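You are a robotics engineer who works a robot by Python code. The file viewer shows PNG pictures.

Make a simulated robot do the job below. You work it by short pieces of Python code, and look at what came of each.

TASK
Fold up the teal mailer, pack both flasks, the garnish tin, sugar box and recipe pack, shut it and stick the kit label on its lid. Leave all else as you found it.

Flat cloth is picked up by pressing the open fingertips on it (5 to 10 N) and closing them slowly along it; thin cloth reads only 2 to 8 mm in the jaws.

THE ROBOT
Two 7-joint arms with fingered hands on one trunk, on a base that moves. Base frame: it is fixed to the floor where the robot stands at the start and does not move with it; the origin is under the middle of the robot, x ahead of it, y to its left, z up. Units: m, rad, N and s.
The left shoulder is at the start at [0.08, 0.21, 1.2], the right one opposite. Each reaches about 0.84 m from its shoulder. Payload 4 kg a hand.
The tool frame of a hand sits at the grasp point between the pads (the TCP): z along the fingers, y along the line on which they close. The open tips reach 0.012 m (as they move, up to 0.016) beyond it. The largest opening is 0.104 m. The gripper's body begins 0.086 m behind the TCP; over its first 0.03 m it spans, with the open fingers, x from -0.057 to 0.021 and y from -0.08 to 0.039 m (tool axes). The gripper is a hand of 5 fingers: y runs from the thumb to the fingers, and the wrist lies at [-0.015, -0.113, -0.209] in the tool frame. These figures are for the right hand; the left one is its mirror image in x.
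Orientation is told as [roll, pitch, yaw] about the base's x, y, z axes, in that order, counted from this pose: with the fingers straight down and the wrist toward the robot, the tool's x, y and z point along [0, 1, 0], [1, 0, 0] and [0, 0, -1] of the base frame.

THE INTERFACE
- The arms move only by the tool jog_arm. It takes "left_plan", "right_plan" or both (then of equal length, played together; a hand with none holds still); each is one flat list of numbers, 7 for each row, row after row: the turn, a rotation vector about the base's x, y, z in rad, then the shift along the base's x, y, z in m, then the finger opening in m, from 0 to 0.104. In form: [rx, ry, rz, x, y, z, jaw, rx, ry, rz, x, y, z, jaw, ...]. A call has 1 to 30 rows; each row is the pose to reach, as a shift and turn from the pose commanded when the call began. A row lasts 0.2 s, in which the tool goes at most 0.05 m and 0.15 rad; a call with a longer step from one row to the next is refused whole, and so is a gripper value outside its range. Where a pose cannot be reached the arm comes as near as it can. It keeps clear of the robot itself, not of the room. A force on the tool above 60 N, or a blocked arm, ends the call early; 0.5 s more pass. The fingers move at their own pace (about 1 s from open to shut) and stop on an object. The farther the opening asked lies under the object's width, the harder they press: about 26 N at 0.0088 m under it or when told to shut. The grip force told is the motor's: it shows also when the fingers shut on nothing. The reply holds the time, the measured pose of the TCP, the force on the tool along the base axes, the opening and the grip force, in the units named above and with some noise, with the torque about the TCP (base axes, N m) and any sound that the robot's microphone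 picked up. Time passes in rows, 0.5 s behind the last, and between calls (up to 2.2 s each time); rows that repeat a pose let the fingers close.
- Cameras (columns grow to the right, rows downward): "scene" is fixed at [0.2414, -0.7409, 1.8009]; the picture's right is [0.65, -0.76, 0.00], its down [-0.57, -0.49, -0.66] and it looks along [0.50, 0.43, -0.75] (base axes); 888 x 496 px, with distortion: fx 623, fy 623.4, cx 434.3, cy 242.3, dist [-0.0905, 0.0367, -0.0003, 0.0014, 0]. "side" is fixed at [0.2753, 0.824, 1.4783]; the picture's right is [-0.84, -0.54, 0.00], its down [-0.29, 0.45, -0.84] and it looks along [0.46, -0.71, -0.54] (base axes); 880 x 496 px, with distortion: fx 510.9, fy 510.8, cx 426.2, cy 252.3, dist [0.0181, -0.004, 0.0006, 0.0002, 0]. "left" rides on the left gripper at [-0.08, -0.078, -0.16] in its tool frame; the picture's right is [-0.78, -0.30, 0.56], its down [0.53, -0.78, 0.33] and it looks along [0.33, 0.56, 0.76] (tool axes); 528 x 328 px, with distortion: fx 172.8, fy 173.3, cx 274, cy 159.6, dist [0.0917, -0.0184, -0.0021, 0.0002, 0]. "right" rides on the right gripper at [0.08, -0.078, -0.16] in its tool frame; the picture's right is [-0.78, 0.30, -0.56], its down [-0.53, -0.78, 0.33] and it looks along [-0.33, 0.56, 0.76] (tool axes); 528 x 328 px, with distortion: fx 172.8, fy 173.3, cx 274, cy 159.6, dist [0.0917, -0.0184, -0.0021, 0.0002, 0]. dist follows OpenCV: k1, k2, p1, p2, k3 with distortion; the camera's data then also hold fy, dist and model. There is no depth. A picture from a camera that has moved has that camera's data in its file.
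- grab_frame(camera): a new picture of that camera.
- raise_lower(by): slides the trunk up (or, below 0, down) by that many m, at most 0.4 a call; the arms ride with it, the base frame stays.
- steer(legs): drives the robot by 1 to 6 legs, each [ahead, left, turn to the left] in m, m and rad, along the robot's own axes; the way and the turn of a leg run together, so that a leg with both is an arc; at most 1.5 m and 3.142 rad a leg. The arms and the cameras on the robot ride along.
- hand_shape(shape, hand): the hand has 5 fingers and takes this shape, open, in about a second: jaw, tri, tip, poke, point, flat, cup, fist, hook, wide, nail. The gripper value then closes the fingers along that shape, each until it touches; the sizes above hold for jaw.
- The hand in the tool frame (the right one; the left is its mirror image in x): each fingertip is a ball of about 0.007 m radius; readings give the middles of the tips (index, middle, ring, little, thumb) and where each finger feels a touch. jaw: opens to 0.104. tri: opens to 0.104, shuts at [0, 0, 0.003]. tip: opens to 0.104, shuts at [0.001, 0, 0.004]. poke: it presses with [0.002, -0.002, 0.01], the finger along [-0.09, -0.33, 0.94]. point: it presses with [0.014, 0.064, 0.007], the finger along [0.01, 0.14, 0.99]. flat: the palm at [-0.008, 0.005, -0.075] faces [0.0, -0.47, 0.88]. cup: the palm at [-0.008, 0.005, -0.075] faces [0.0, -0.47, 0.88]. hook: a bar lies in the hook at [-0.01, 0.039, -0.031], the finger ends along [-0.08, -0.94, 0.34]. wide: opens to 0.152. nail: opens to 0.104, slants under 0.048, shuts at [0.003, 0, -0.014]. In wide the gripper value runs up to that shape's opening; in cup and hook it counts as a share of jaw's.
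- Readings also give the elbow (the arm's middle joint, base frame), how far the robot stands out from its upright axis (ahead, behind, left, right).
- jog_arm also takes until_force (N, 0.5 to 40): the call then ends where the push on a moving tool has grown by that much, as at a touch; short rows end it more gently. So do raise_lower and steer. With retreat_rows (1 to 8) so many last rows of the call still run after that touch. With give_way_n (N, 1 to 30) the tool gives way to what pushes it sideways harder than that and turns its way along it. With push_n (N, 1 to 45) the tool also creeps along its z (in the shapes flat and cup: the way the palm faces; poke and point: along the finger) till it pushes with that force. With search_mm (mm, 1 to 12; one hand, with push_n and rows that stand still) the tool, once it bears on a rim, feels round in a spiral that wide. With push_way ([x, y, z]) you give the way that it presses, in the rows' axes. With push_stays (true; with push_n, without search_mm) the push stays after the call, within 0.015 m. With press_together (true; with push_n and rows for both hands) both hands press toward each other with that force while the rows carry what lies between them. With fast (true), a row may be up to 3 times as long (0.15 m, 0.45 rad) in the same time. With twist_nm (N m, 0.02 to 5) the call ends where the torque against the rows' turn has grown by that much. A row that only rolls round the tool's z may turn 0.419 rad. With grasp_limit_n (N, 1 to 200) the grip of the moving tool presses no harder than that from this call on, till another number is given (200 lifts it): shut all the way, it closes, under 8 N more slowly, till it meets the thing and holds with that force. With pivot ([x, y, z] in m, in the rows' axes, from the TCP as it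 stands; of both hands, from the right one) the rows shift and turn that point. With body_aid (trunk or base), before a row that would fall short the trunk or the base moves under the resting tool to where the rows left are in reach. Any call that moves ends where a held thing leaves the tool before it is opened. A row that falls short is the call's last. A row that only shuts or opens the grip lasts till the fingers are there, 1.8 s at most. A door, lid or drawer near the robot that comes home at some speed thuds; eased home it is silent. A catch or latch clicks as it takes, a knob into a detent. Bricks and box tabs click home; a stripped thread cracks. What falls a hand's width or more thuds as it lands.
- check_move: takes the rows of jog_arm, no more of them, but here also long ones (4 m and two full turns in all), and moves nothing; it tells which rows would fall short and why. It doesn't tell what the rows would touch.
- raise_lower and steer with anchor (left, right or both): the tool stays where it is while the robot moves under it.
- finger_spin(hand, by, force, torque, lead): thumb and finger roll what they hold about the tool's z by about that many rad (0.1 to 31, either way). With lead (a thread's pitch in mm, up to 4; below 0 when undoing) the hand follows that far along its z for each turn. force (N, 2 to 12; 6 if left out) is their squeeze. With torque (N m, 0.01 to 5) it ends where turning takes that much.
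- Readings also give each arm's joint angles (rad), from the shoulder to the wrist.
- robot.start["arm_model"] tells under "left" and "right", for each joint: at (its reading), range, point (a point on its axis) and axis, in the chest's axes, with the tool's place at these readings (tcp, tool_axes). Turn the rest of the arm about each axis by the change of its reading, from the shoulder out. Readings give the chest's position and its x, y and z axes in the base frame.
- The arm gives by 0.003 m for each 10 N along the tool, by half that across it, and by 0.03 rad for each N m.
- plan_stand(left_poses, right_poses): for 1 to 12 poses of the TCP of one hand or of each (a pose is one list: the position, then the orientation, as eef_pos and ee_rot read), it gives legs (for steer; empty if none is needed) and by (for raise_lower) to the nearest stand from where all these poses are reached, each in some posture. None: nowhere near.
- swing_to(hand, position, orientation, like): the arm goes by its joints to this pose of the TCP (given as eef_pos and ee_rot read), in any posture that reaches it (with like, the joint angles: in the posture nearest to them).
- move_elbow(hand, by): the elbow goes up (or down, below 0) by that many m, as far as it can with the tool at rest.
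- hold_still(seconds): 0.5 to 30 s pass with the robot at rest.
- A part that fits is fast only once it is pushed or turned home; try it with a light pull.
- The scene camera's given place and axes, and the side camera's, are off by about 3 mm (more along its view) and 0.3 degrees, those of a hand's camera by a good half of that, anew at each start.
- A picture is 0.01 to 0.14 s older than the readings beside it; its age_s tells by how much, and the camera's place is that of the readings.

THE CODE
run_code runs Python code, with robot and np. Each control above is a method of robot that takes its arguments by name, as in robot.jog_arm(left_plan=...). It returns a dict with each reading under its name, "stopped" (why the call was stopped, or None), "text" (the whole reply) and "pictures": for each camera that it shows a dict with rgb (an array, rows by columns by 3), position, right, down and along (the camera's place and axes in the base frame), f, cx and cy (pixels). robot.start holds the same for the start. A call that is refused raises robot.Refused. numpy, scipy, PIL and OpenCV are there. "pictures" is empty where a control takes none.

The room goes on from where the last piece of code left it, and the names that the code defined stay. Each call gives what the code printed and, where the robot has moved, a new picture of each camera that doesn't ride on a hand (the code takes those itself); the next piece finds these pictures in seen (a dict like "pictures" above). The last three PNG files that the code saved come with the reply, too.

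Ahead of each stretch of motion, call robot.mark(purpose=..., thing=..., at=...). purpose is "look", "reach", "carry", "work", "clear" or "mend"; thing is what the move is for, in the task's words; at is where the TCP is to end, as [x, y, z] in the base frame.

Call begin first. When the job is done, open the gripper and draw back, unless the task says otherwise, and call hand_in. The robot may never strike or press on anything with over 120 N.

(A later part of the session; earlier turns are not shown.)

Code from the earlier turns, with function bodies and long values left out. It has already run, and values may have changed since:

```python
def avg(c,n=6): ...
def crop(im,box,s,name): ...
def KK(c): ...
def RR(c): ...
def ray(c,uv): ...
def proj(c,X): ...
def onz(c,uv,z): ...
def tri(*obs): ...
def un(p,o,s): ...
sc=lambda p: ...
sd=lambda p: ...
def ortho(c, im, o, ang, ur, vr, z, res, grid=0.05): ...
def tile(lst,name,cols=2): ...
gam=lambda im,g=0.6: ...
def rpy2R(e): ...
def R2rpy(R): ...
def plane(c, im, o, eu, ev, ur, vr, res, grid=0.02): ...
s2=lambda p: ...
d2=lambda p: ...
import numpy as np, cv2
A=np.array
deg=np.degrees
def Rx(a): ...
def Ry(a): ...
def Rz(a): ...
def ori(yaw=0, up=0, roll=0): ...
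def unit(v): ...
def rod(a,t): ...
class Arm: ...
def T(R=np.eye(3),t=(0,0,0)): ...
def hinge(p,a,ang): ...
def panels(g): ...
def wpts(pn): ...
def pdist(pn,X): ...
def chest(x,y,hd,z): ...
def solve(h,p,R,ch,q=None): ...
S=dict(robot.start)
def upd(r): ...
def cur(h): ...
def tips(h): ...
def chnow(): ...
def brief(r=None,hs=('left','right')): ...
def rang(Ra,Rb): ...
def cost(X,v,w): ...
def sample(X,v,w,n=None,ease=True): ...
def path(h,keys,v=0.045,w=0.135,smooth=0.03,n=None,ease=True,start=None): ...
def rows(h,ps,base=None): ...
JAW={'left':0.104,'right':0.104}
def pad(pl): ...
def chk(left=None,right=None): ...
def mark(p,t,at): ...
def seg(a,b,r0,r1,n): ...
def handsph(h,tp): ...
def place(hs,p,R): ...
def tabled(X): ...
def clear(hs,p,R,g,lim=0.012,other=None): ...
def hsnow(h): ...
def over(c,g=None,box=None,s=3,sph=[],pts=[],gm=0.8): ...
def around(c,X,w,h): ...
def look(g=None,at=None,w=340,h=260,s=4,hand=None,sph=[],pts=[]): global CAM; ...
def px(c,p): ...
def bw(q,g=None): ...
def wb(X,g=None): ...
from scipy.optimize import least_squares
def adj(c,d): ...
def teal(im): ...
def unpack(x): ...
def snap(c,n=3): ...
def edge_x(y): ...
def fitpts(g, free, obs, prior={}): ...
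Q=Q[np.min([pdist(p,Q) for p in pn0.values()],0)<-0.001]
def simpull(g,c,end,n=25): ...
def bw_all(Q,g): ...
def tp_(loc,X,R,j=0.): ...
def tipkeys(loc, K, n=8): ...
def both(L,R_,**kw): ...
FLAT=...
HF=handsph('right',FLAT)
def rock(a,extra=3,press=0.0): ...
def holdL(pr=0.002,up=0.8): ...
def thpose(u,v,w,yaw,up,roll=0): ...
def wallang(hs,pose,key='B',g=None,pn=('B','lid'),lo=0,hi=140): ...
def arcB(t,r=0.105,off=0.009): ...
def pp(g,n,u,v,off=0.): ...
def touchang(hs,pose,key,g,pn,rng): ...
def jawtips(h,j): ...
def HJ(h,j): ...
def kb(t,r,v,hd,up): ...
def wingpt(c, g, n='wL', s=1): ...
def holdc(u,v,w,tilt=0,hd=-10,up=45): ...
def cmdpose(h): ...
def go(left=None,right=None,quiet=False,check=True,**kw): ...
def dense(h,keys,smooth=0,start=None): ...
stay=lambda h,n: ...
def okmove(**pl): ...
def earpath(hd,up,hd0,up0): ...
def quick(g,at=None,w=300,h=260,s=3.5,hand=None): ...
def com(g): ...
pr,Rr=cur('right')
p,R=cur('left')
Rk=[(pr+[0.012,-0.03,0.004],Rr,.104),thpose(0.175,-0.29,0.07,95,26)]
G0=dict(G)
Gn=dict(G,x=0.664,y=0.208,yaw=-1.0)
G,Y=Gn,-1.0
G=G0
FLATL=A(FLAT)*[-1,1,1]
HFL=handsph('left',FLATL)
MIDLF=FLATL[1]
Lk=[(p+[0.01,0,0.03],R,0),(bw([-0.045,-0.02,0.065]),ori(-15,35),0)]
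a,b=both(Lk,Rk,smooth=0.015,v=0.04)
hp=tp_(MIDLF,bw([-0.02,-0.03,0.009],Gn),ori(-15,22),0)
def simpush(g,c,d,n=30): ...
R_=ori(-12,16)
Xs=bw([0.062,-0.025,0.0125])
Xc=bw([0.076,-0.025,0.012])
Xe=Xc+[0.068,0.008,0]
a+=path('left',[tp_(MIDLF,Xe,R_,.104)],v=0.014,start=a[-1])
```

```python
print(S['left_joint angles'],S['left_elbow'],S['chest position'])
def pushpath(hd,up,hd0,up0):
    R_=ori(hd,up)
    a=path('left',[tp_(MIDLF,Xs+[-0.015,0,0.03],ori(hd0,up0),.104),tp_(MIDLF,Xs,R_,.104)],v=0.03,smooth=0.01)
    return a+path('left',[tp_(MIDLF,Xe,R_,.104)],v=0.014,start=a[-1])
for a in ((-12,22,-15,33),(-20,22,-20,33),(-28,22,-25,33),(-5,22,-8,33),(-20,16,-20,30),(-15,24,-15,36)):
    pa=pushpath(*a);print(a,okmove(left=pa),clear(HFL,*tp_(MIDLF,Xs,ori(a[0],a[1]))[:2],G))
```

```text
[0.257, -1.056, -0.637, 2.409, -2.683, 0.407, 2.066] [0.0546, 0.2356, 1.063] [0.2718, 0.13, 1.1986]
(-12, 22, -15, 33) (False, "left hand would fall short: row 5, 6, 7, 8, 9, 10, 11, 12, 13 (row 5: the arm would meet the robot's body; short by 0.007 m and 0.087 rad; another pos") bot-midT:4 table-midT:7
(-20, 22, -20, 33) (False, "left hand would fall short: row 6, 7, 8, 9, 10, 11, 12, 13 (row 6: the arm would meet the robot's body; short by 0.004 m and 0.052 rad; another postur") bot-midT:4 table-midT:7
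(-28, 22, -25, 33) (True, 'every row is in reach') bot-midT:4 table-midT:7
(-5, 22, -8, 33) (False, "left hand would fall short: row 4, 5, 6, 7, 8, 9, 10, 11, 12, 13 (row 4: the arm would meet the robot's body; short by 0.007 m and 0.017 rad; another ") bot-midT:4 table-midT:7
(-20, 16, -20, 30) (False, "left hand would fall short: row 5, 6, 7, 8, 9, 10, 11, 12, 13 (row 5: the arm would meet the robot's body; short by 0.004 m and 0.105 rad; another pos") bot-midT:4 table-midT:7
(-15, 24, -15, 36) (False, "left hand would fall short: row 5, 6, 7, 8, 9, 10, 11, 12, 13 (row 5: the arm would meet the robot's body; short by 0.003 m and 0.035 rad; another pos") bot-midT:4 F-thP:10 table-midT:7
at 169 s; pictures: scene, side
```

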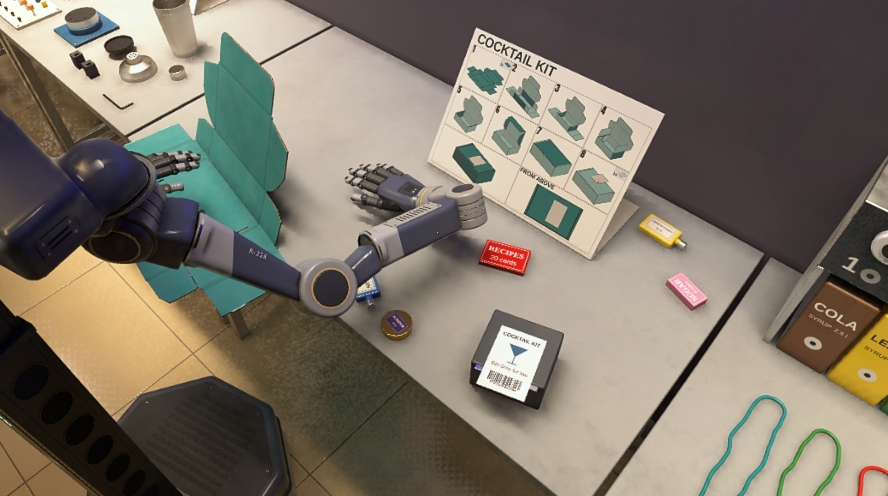

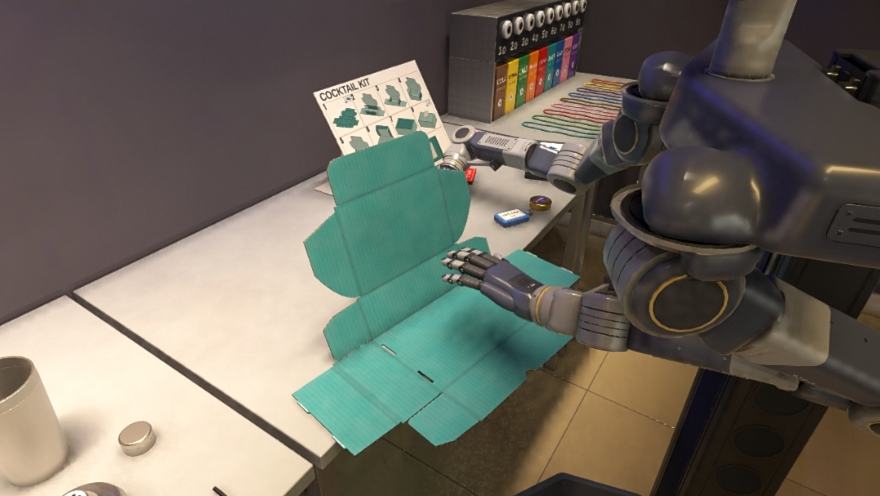

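```python
Xs=bw([0.060,-0.035,0.0125]);Xc=bw([0.075,-0.035,0.012]);Xe=Xc+[0.066,0.008,0]
a=pushpath(-30,22,-27,33)
r=go(left=a)
print(S['left_fingertips'],wb(tips('left')),S['left_joint angles'],S['left_elbow'])
look(dict(Gn,B=67,lid=7),at=bw([.03,0,.08],Gn),w=360,h=300,s=3,hand='right')
```

```text
t 172.9 stopped: None
  left [0.6542, 0.2093, 0.8356] [0.005, -0.382, -0.526] F [0.8, -1.0, -0.2] T [-0.05, 0.0, 0.0] op 0.0001 g 0.0
  right [0.8397, -0.0937, 0.8748] [0.003, -0.459, 1.617] F [-0.8, -0.9, 0.0] T [0.03, -0.01, 0.0] op 0.0 g 0.0
  > left joints allow a turn about the tool's z of: [5.411, -0.175]
[[-0.0106, 0.0961, -0.0248], [0.0105, 0.1067, -0.0194], [0.0316, 0.0982, -0.0234], [0.0548, 0.0769, -0.0364], [-0.041, 0.057, -0.0472]] [[ 0.1216 -0.0319  0.0131]
 [ 0.1397 -0.0158  0.0121]
 [ 0.1377  0.0072  0.0128]
 [ 0.1219  0.0371  0.017 ]
 [ 0.0695 -0.0462  0.0192]] [0.304, -0.272, -0.602, 1.977, -2.716, 0.871, 2.456] [0.2113, 0.3164, 0.916]
at 173 s; pictures: scene, side, a.png, b.png, c.png
```

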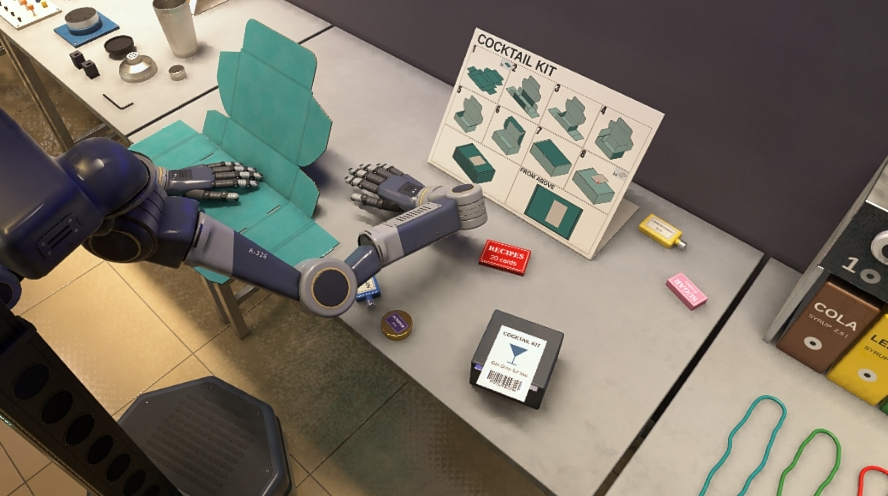

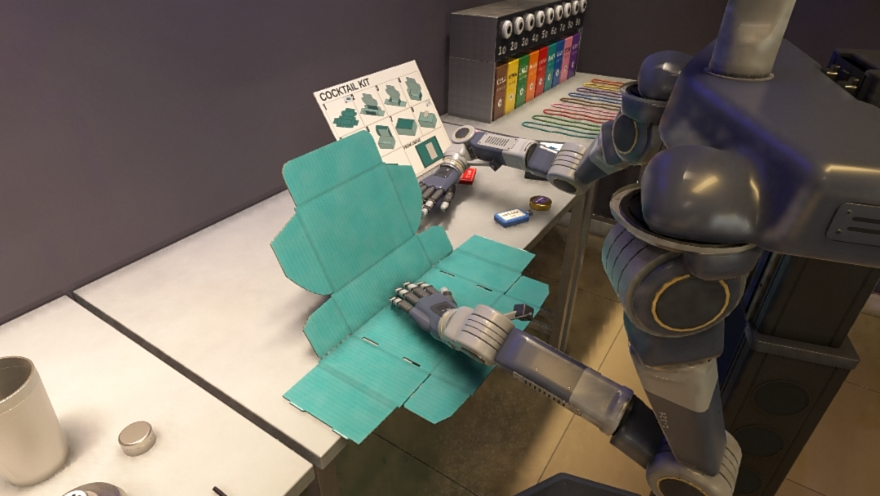

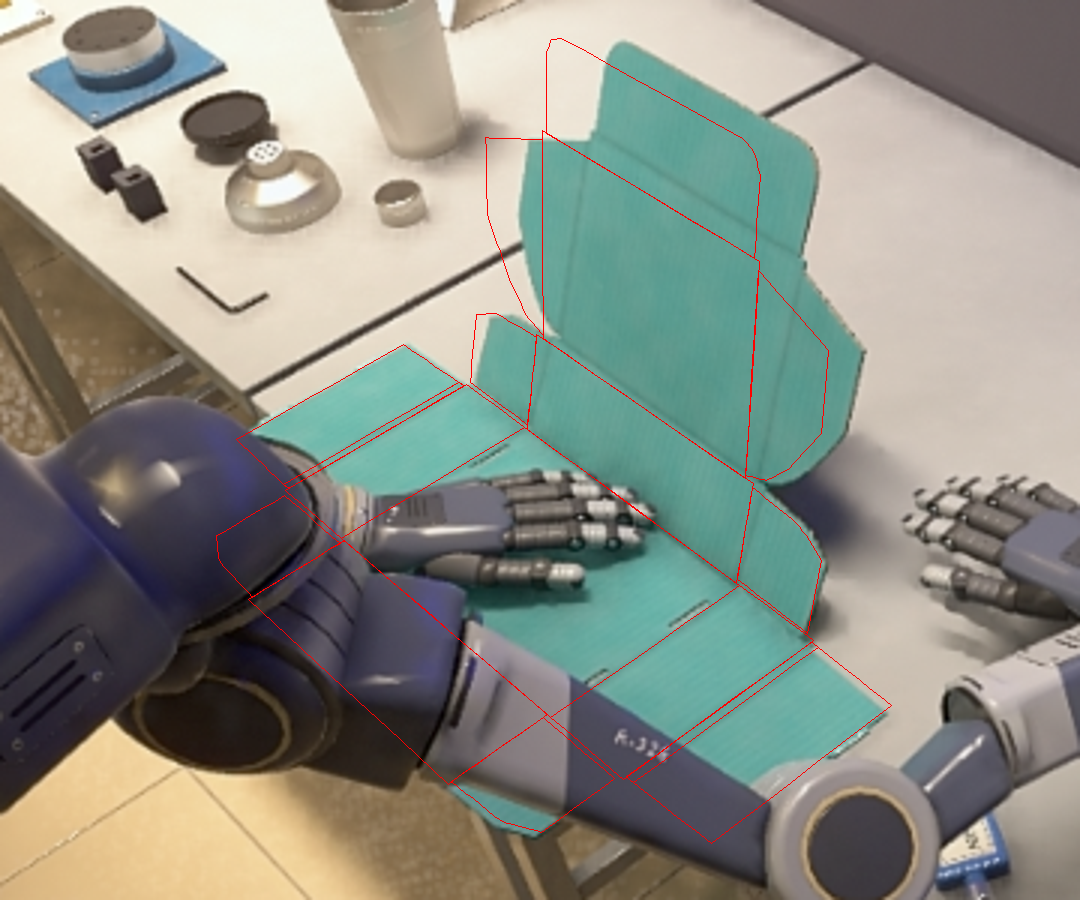

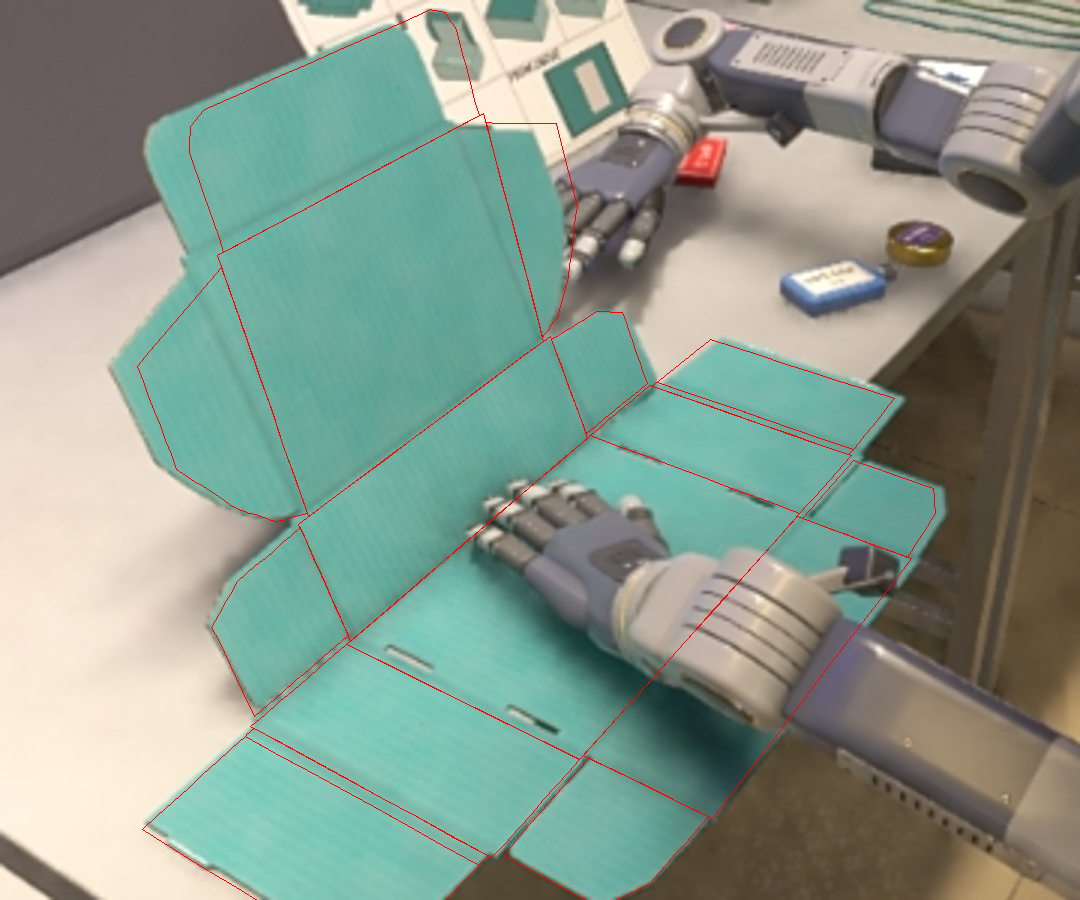

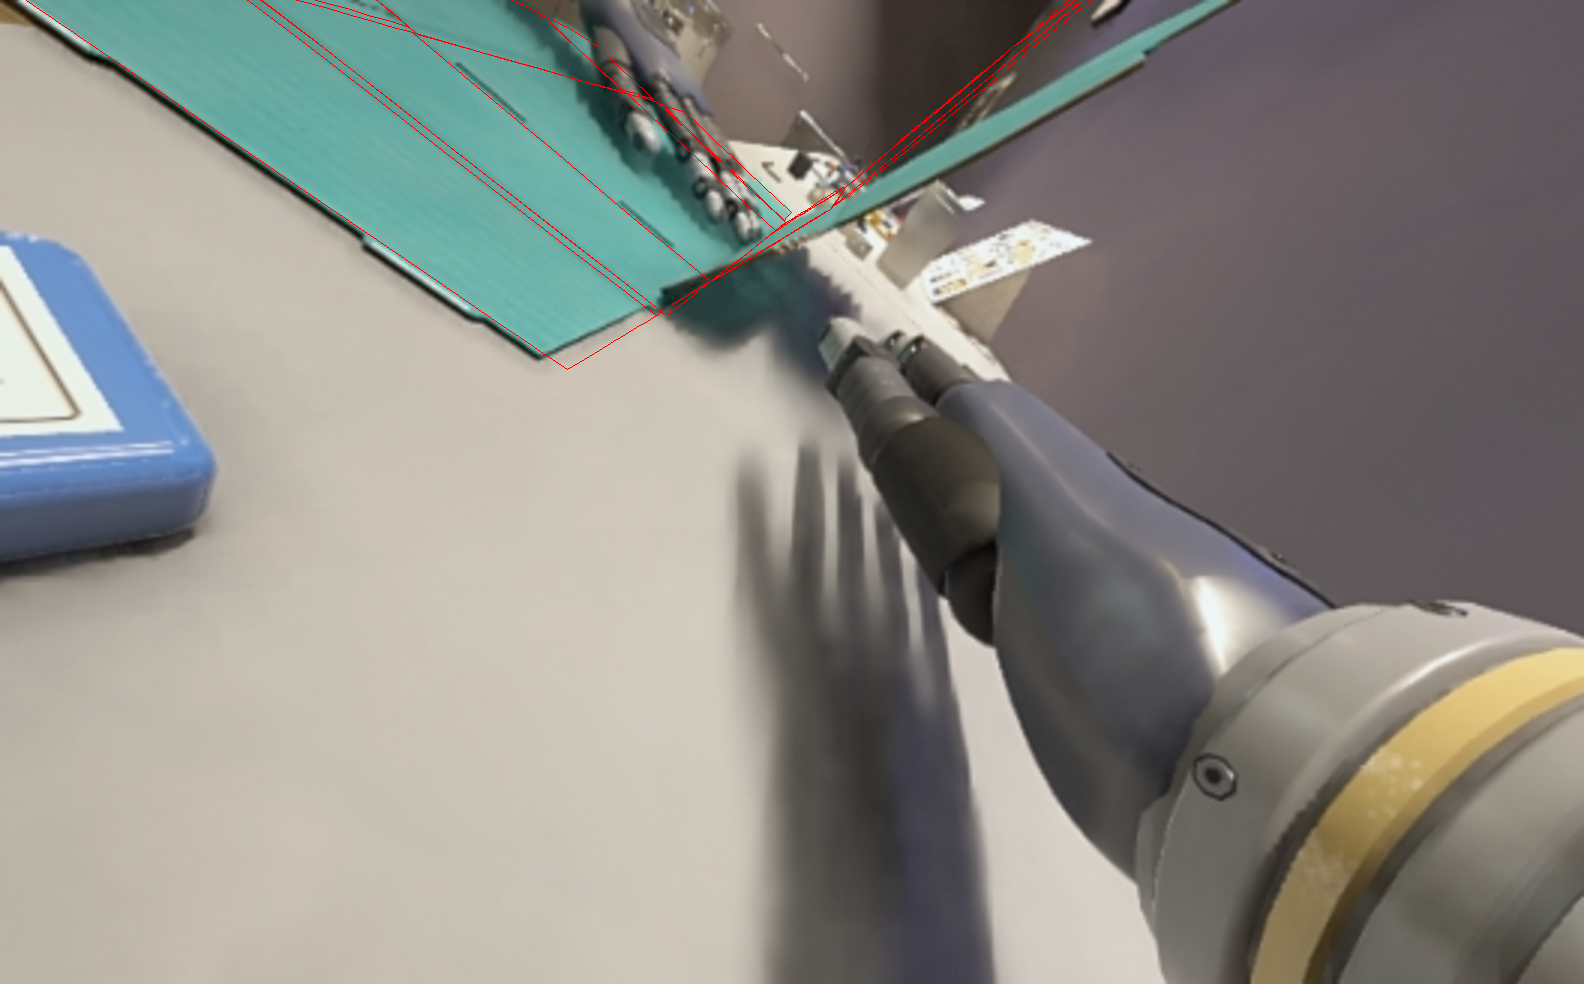

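```python
import inspect, time
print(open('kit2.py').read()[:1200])
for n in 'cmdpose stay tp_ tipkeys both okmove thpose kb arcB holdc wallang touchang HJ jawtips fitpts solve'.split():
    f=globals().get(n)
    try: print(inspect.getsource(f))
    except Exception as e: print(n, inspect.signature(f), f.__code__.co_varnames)
print(G,Y)
look(None)
```

```text

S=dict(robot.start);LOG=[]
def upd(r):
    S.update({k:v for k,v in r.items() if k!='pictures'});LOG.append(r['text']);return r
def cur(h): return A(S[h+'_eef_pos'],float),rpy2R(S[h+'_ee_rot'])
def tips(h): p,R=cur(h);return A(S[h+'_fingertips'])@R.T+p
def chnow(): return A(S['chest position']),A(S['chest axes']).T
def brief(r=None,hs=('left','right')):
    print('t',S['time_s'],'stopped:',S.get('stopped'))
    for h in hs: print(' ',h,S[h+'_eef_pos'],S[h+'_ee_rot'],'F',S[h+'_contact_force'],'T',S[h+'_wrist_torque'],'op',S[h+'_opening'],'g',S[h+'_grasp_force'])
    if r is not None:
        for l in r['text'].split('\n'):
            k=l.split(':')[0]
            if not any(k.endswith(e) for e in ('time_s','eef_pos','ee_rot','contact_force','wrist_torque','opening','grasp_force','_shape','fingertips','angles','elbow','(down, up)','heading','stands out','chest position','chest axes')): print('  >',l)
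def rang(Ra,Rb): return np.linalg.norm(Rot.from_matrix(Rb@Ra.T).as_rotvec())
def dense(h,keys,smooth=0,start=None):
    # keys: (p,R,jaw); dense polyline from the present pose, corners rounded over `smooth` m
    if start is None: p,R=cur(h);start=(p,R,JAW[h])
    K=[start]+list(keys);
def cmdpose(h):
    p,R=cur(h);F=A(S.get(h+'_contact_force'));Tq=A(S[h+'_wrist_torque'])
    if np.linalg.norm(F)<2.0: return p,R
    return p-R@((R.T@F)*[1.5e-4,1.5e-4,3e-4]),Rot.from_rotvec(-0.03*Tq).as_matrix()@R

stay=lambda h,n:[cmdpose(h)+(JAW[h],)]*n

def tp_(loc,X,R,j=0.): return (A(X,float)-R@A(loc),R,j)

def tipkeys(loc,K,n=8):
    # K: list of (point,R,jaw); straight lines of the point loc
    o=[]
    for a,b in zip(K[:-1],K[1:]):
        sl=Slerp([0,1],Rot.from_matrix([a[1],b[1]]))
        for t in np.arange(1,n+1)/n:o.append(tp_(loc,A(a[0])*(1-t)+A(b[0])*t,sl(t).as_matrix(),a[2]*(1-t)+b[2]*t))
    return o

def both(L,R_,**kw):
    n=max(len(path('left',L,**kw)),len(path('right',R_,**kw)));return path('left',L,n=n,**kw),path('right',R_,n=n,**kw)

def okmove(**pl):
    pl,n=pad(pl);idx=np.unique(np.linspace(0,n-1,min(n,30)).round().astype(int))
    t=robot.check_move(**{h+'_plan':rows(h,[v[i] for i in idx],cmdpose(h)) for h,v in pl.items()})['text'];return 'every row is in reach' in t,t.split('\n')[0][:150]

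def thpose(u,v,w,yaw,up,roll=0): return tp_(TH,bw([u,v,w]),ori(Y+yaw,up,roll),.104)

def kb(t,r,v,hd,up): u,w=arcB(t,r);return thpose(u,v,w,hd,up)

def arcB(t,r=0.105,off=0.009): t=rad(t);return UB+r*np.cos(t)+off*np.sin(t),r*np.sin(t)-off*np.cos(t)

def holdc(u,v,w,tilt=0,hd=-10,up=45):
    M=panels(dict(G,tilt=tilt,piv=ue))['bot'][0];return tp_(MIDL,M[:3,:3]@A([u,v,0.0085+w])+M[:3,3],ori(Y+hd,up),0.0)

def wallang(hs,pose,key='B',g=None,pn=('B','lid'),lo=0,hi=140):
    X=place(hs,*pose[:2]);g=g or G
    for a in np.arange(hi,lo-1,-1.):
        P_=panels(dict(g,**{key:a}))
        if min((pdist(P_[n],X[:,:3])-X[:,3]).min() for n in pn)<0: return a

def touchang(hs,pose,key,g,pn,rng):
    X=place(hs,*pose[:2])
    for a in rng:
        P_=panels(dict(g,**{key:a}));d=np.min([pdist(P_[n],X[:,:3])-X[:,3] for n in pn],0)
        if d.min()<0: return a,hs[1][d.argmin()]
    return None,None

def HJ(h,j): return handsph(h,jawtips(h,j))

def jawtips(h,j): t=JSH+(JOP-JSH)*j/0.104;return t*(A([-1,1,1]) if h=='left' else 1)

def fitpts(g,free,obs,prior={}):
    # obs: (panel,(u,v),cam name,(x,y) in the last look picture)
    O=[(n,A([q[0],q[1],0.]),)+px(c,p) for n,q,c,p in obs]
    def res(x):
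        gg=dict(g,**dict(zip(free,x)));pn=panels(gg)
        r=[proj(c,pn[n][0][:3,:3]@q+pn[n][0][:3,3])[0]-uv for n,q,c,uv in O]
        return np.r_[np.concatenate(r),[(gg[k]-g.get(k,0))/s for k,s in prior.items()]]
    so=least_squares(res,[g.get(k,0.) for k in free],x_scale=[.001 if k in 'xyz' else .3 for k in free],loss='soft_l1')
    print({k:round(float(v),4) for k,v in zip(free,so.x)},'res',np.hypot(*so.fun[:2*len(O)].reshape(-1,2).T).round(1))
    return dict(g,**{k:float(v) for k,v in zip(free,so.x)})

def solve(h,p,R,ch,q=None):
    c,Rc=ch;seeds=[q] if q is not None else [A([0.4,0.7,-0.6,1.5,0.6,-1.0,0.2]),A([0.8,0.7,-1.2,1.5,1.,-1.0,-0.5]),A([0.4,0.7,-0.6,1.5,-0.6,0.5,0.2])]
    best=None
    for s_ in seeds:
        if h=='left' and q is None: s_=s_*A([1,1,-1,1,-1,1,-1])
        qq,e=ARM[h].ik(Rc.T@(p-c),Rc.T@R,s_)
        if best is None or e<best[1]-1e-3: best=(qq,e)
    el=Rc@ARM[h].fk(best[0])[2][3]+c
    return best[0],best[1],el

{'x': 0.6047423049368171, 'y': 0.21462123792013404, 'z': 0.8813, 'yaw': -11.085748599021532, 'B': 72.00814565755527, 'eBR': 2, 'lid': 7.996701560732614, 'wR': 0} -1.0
at 173 s; pictures: a.png, b.png, c.png
```

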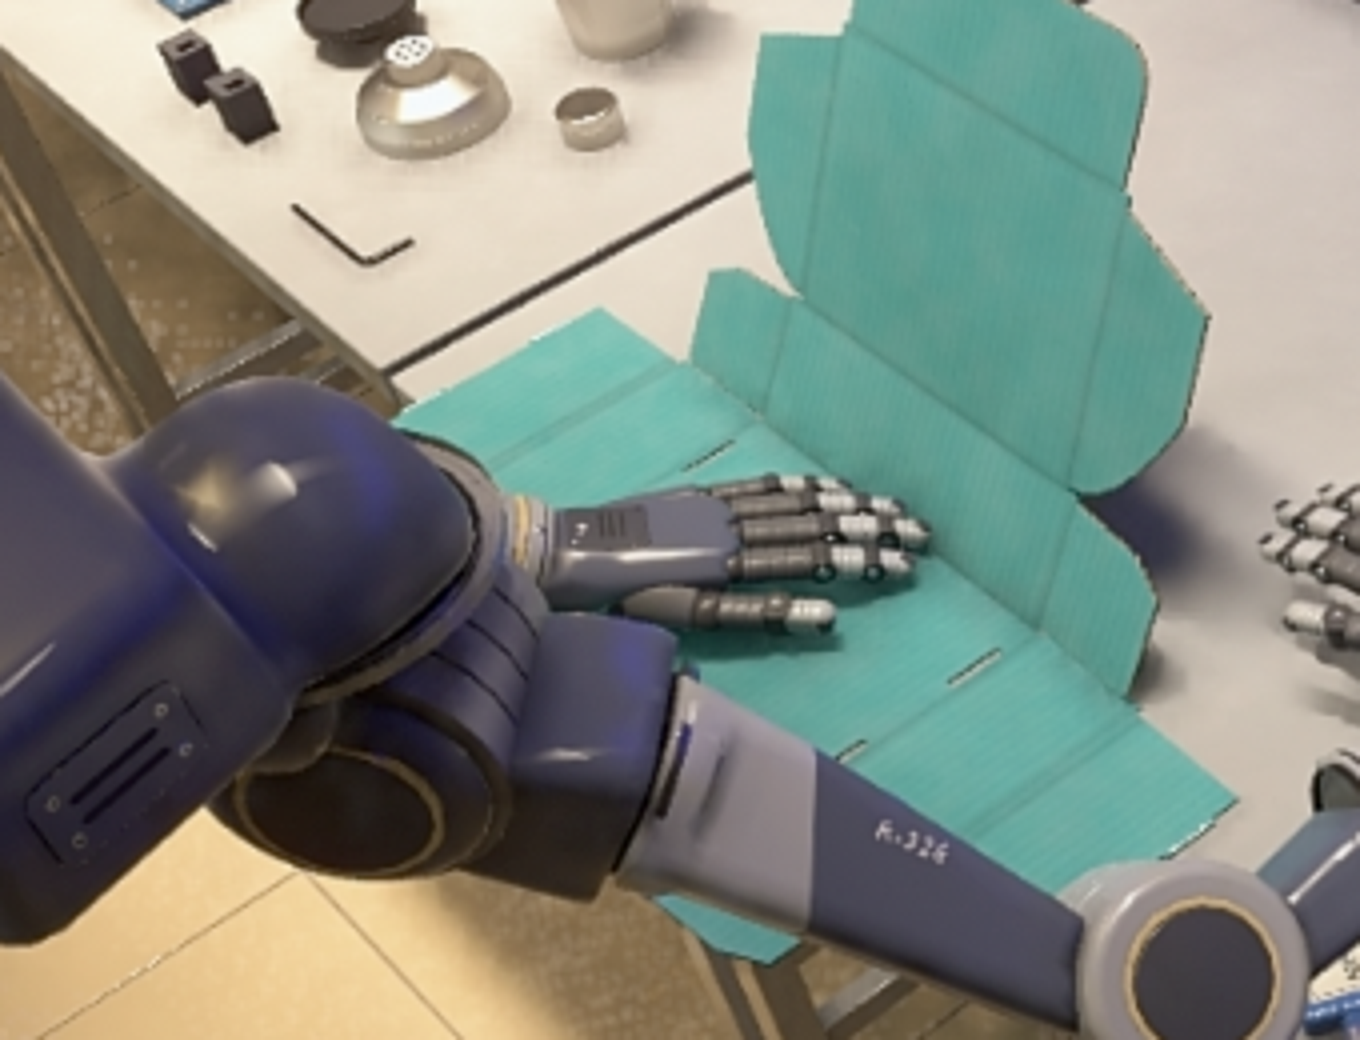

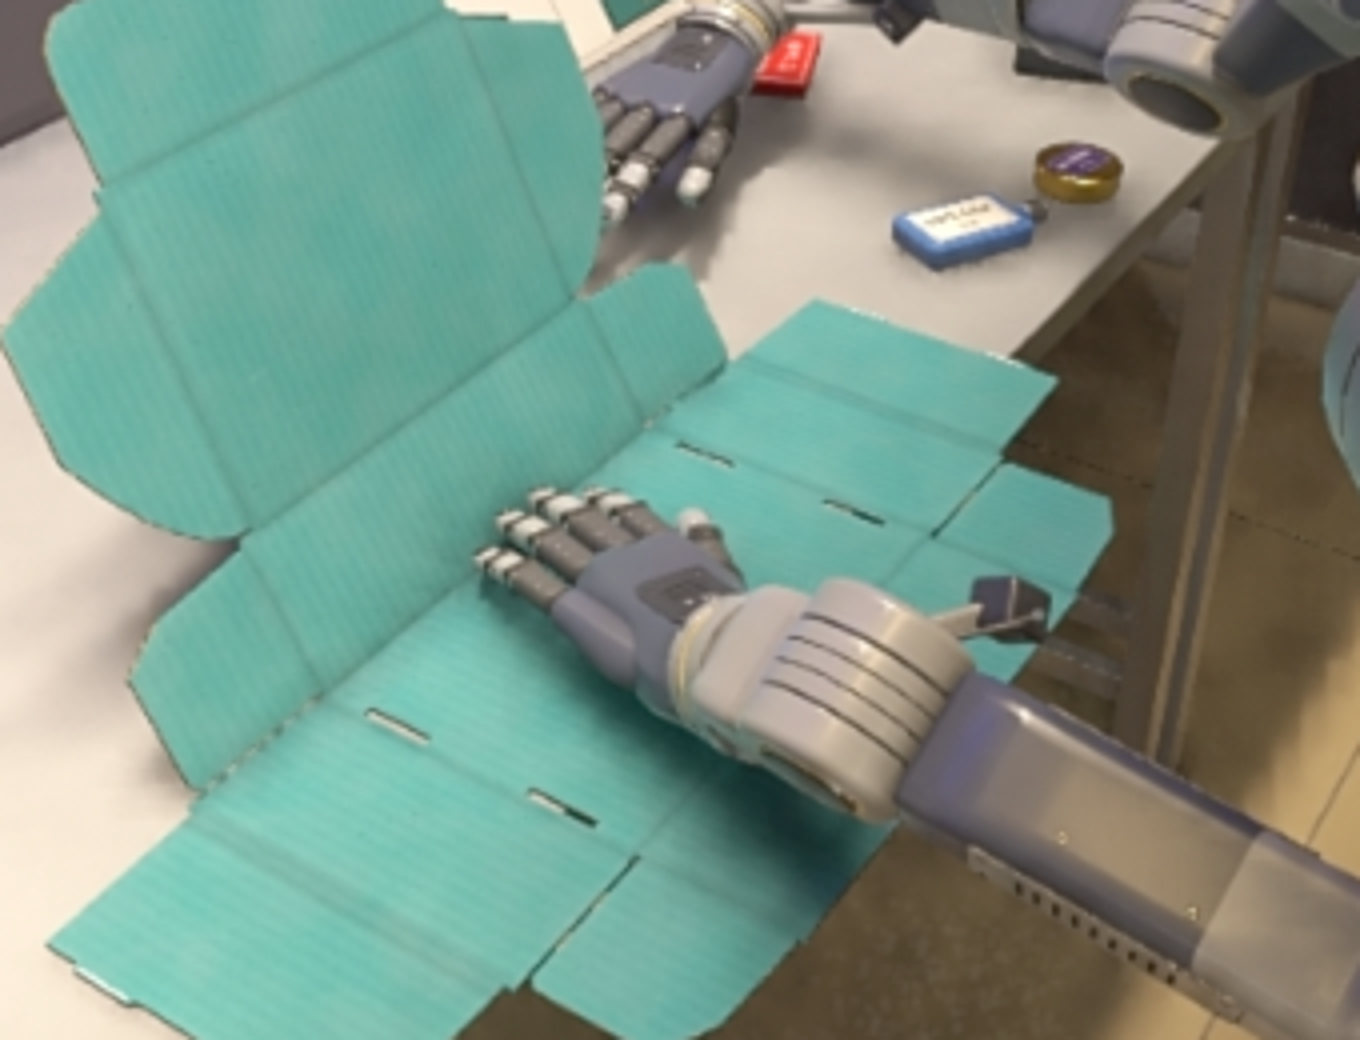

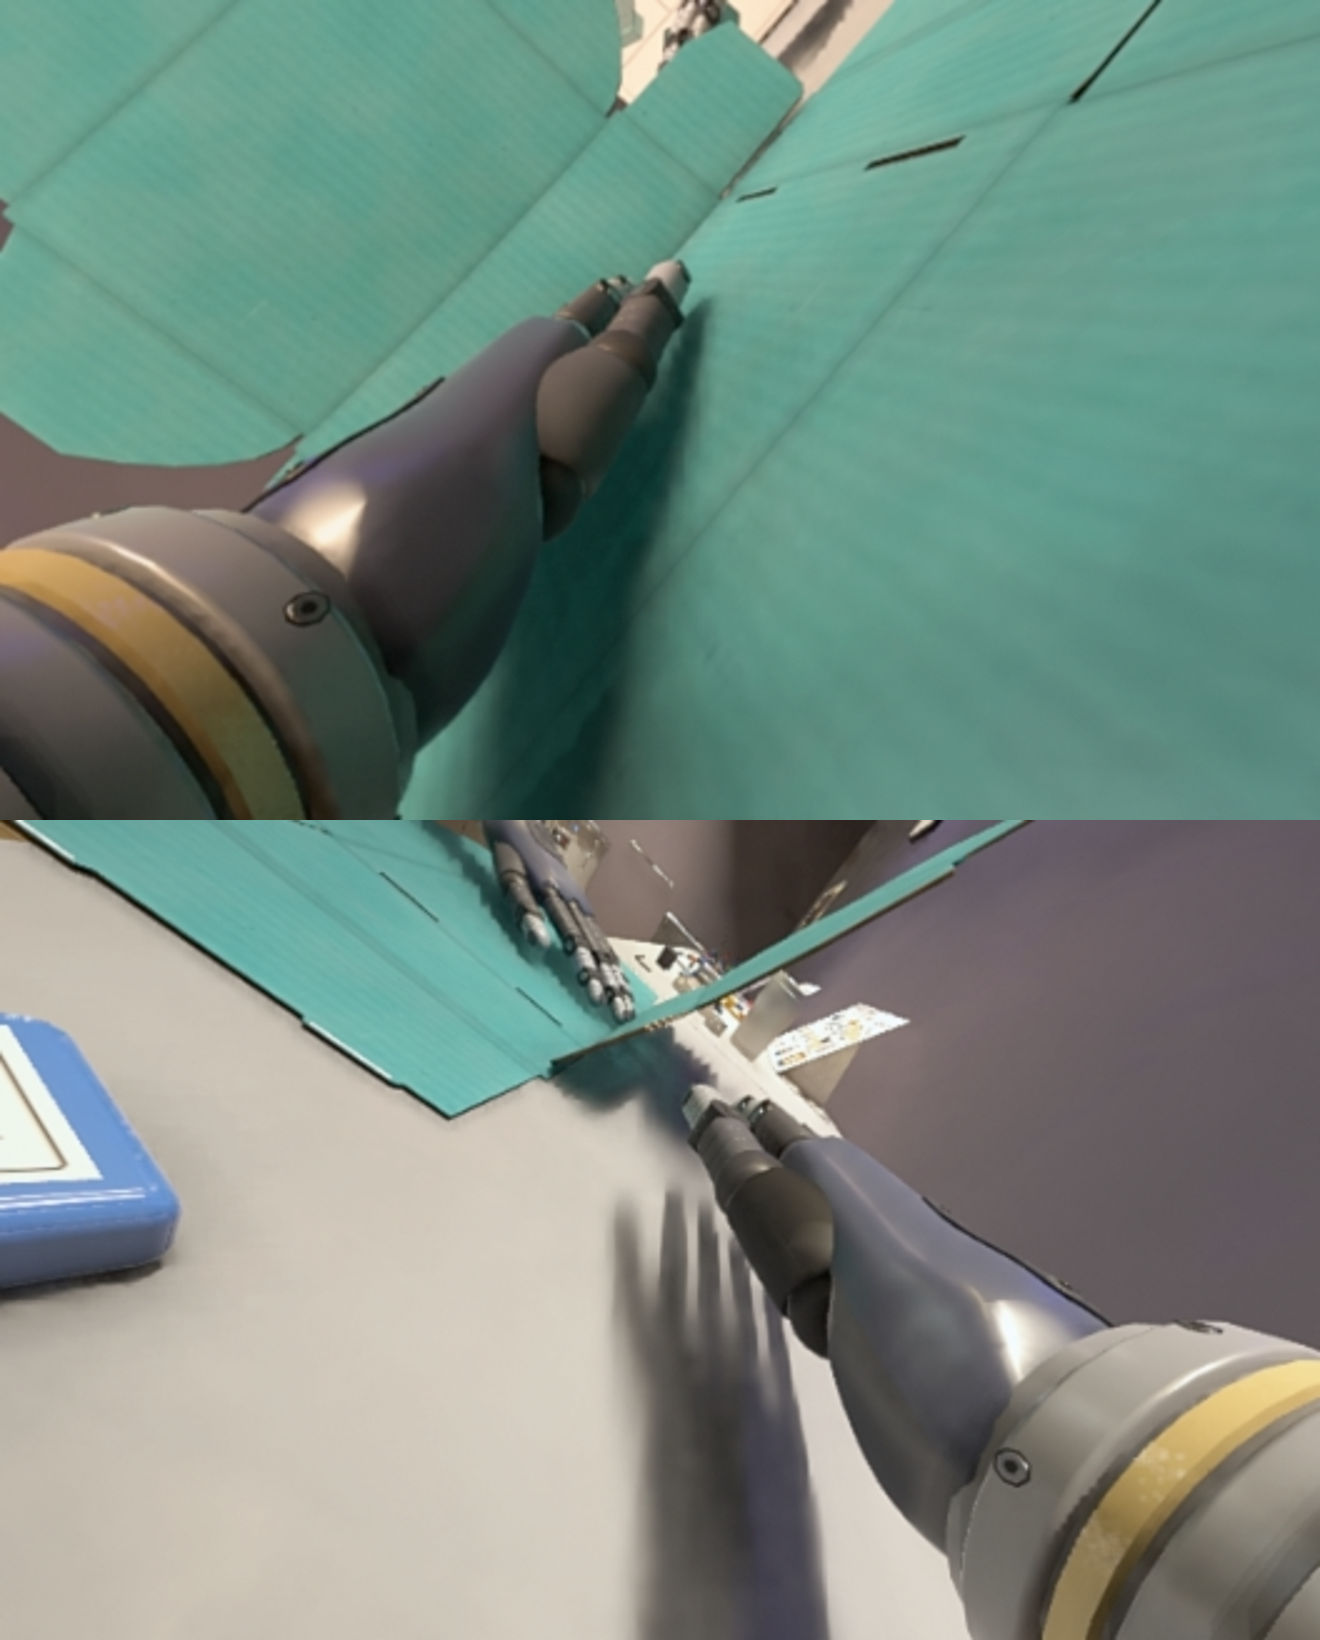

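```python
g0=dict(x=.663,y=.205,z=.8813,yaw=-2,B=62,lid=7,eBR=2,wR=0)
obs=[('iL',(.0755,.288),'scene',(601,308)),('iR',(.0755,-.288),'scene',(1238,800)),('wL',(.287,.186),'scene',(762,36)),('wR',(.287,-.186),'scene',(1211,319)),('eBL',(.141,.2015),'scene',(712,270)),('bot',(.044,.121),'scene',(708,456)),('bot',(.044,-.121),'scene',(975,667)),('B',(.1585,-.1165),'scene',(1072,488)),('B',(.1585,.1165),'scene',(800,295)),
('iL',(.0755,.288),'side',(48,944)),('iR',(.0755,-.288),'side',(815,298)),('iR',(-.0755,-.288),'side',(1058,380)),('bot',(.044,.121),'side',(398,725)),('bot',(-.044,.121),'side',(562,807)),('bot',(.044,-.121),'side',(705,454)),('bot',(-.044,-.121),'side',(854,511)),('wR',(.287,-.186),'side',(560,24)),('wL',(.287,.186),'side',(0,338)),('eBL',(.141,.2015),'side',(131,683)),('B',(.1585,.1165),'side',(248,531)),('B',(.1585,-.1165),'side',(577,297))]
G=fitpts(g0,['x','y','yaw','B','lid'],obs);Y=G['yaw']
print(S['left_fingertips'],S['right_fingertips']);print(wb(tips('left')).round(3),wb(tips('right')).round(3))
print({k:S[k] for k in S if k not in('pictures','text','arm_model')})
look(G)
```

```text
{'x': 0.6613, 'y': 0.2046, 'yaw': -1.829, 'B': 57.5367, 'lid': 7.6803} res [0.4 0.5 0.8 0.6 0.3 1.2 0.6 1.3 2.1 0.1 0.6 0.3 0.1 0.9 0.7 0.9 0.7 1.  1.7 1.7 2.3]
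[[-0.0106, 0.0961, -0.0248], [0.0105, 0.1067, -0.0194], [0.0316, 0.0982, -0.0234], [0.0548, 0.0769, -0.0364], [-0.041, 0.057, -0.0472]] [[0.0123, 0.096, -0.0234], [-0.0114, 0.1054, -0.0188], [-0.0331, 0.0973, -0.0238], [-0.0549, 0.075, -0.0362], [0.0401, 0.0562, -0.0471]]
[[ 0.058 -0.043  0.013]
 [ 0.078 -0.03   0.012]
 [ 0.08  -0.007  0.013]
 [ 0.069  0.025  0.017]
 [ 0.004 -0.049  0.019]] [[ 0.17  -0.218  0.057]
 [ 0.193 -0.206  0.057]
 [ 0.215 -0.213  0.058]
 [ 0.239 -0.237  0.059]
 [ 0.146 -0.266  0.061]]
{'stopped': None, 'time_s': 172.9, 'left_eef_pos': [0.6542, 0.2093, 0.8356], 'left_ee_rot': [0.005, -0.382, -0.526], 'left_contact_force': [0.8, -1.0, -0.2], 'left_wrist_torque': [-0.05, 0.0, 0.0], 'left_opening': 0.0001, 'left_grasp_force': 0.0, 'left_shape': 'flat', 'left_fingertips': [[-0.0106, 0.0961, -0.0248], [0.0105, 0.1067, -0.0194], [0.0316, 0.0982, -0.0234], [0.0548, 0.0769, -0.0364], [-0.041, 0.057, -0.0472]], 'left_joint angles': [0.304, -0.272, -0.602, 1.977, -2.716, 0.871, 2.456], 'left_elbow': [0.2113, 0.3164, 0.916], 'right_eef_pos': [0.8397, -0.0937, 0.8748], 'right_ee_rot': [0.003, -0.459, 1.617], 'right_contact_force': [-0.8, -0.9, 0.0], 'right_wrist_torque': [0.03, -0.01, 0.0], 'right_opening': 0.0, 'right_grasp_force': 0.0, 'right_shape': 'flat', 'right_fingertips': [[0.0123, 0.096, -0.0234], [-0.0114, 0.1054, -0.0188], [-0.0331, 0.0973, -0.0238], [-0.0549, 0.075, -0.0362], [0.0401, 0.0562, -0.0471]], 'right_joint angles': [0.998, 1.005, -0.934, 0.679, 1.82, -1.765, -1.787], 'right_elbow': [0.568, -0.2314, 1.0298], 'trunk travel left (down, up)': [-0.575, 0.265], 'robot x, y, heading': [0.2678, 0.1311, 0.243], 'stands out': [0.572, 0.27, 0.289, 0.605], 'chest position': [0.2712, 0.1306, 1.1987], 'chest axes': [[0.9703, 0.2417, -0.0018], [-0.2417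, 0.9703, 0.0013], [0.0021, -0.0008, 1.0]], "left joints allow a turn about the tool's z of": [5.411, -0.175], 'left_touch': [None, [0.0112, 0.0031, 0.0086], [0.0321, -0.0031, 0.0082], None, None], "right joints allow a turn about the tool's z of": [4.712, -0.524], 'right_touch': [None, None, None, None, [0.0454, 0.0607, -0.0401]], 'left_still pressing with': 15, 'left_mean force': [-2.68, 1.12, 14.97], 'right_mean force': [0.11, -0.12, 0.03], 'right hand out of reach, approached as far as the arm can': 'row 3 (row 3: joint 1, 6 at its end (1 is at the shoulder); short by 0.009 m and 0.0 rad)'}
at 173 s; pictures: a.png, b.png, c.png
```

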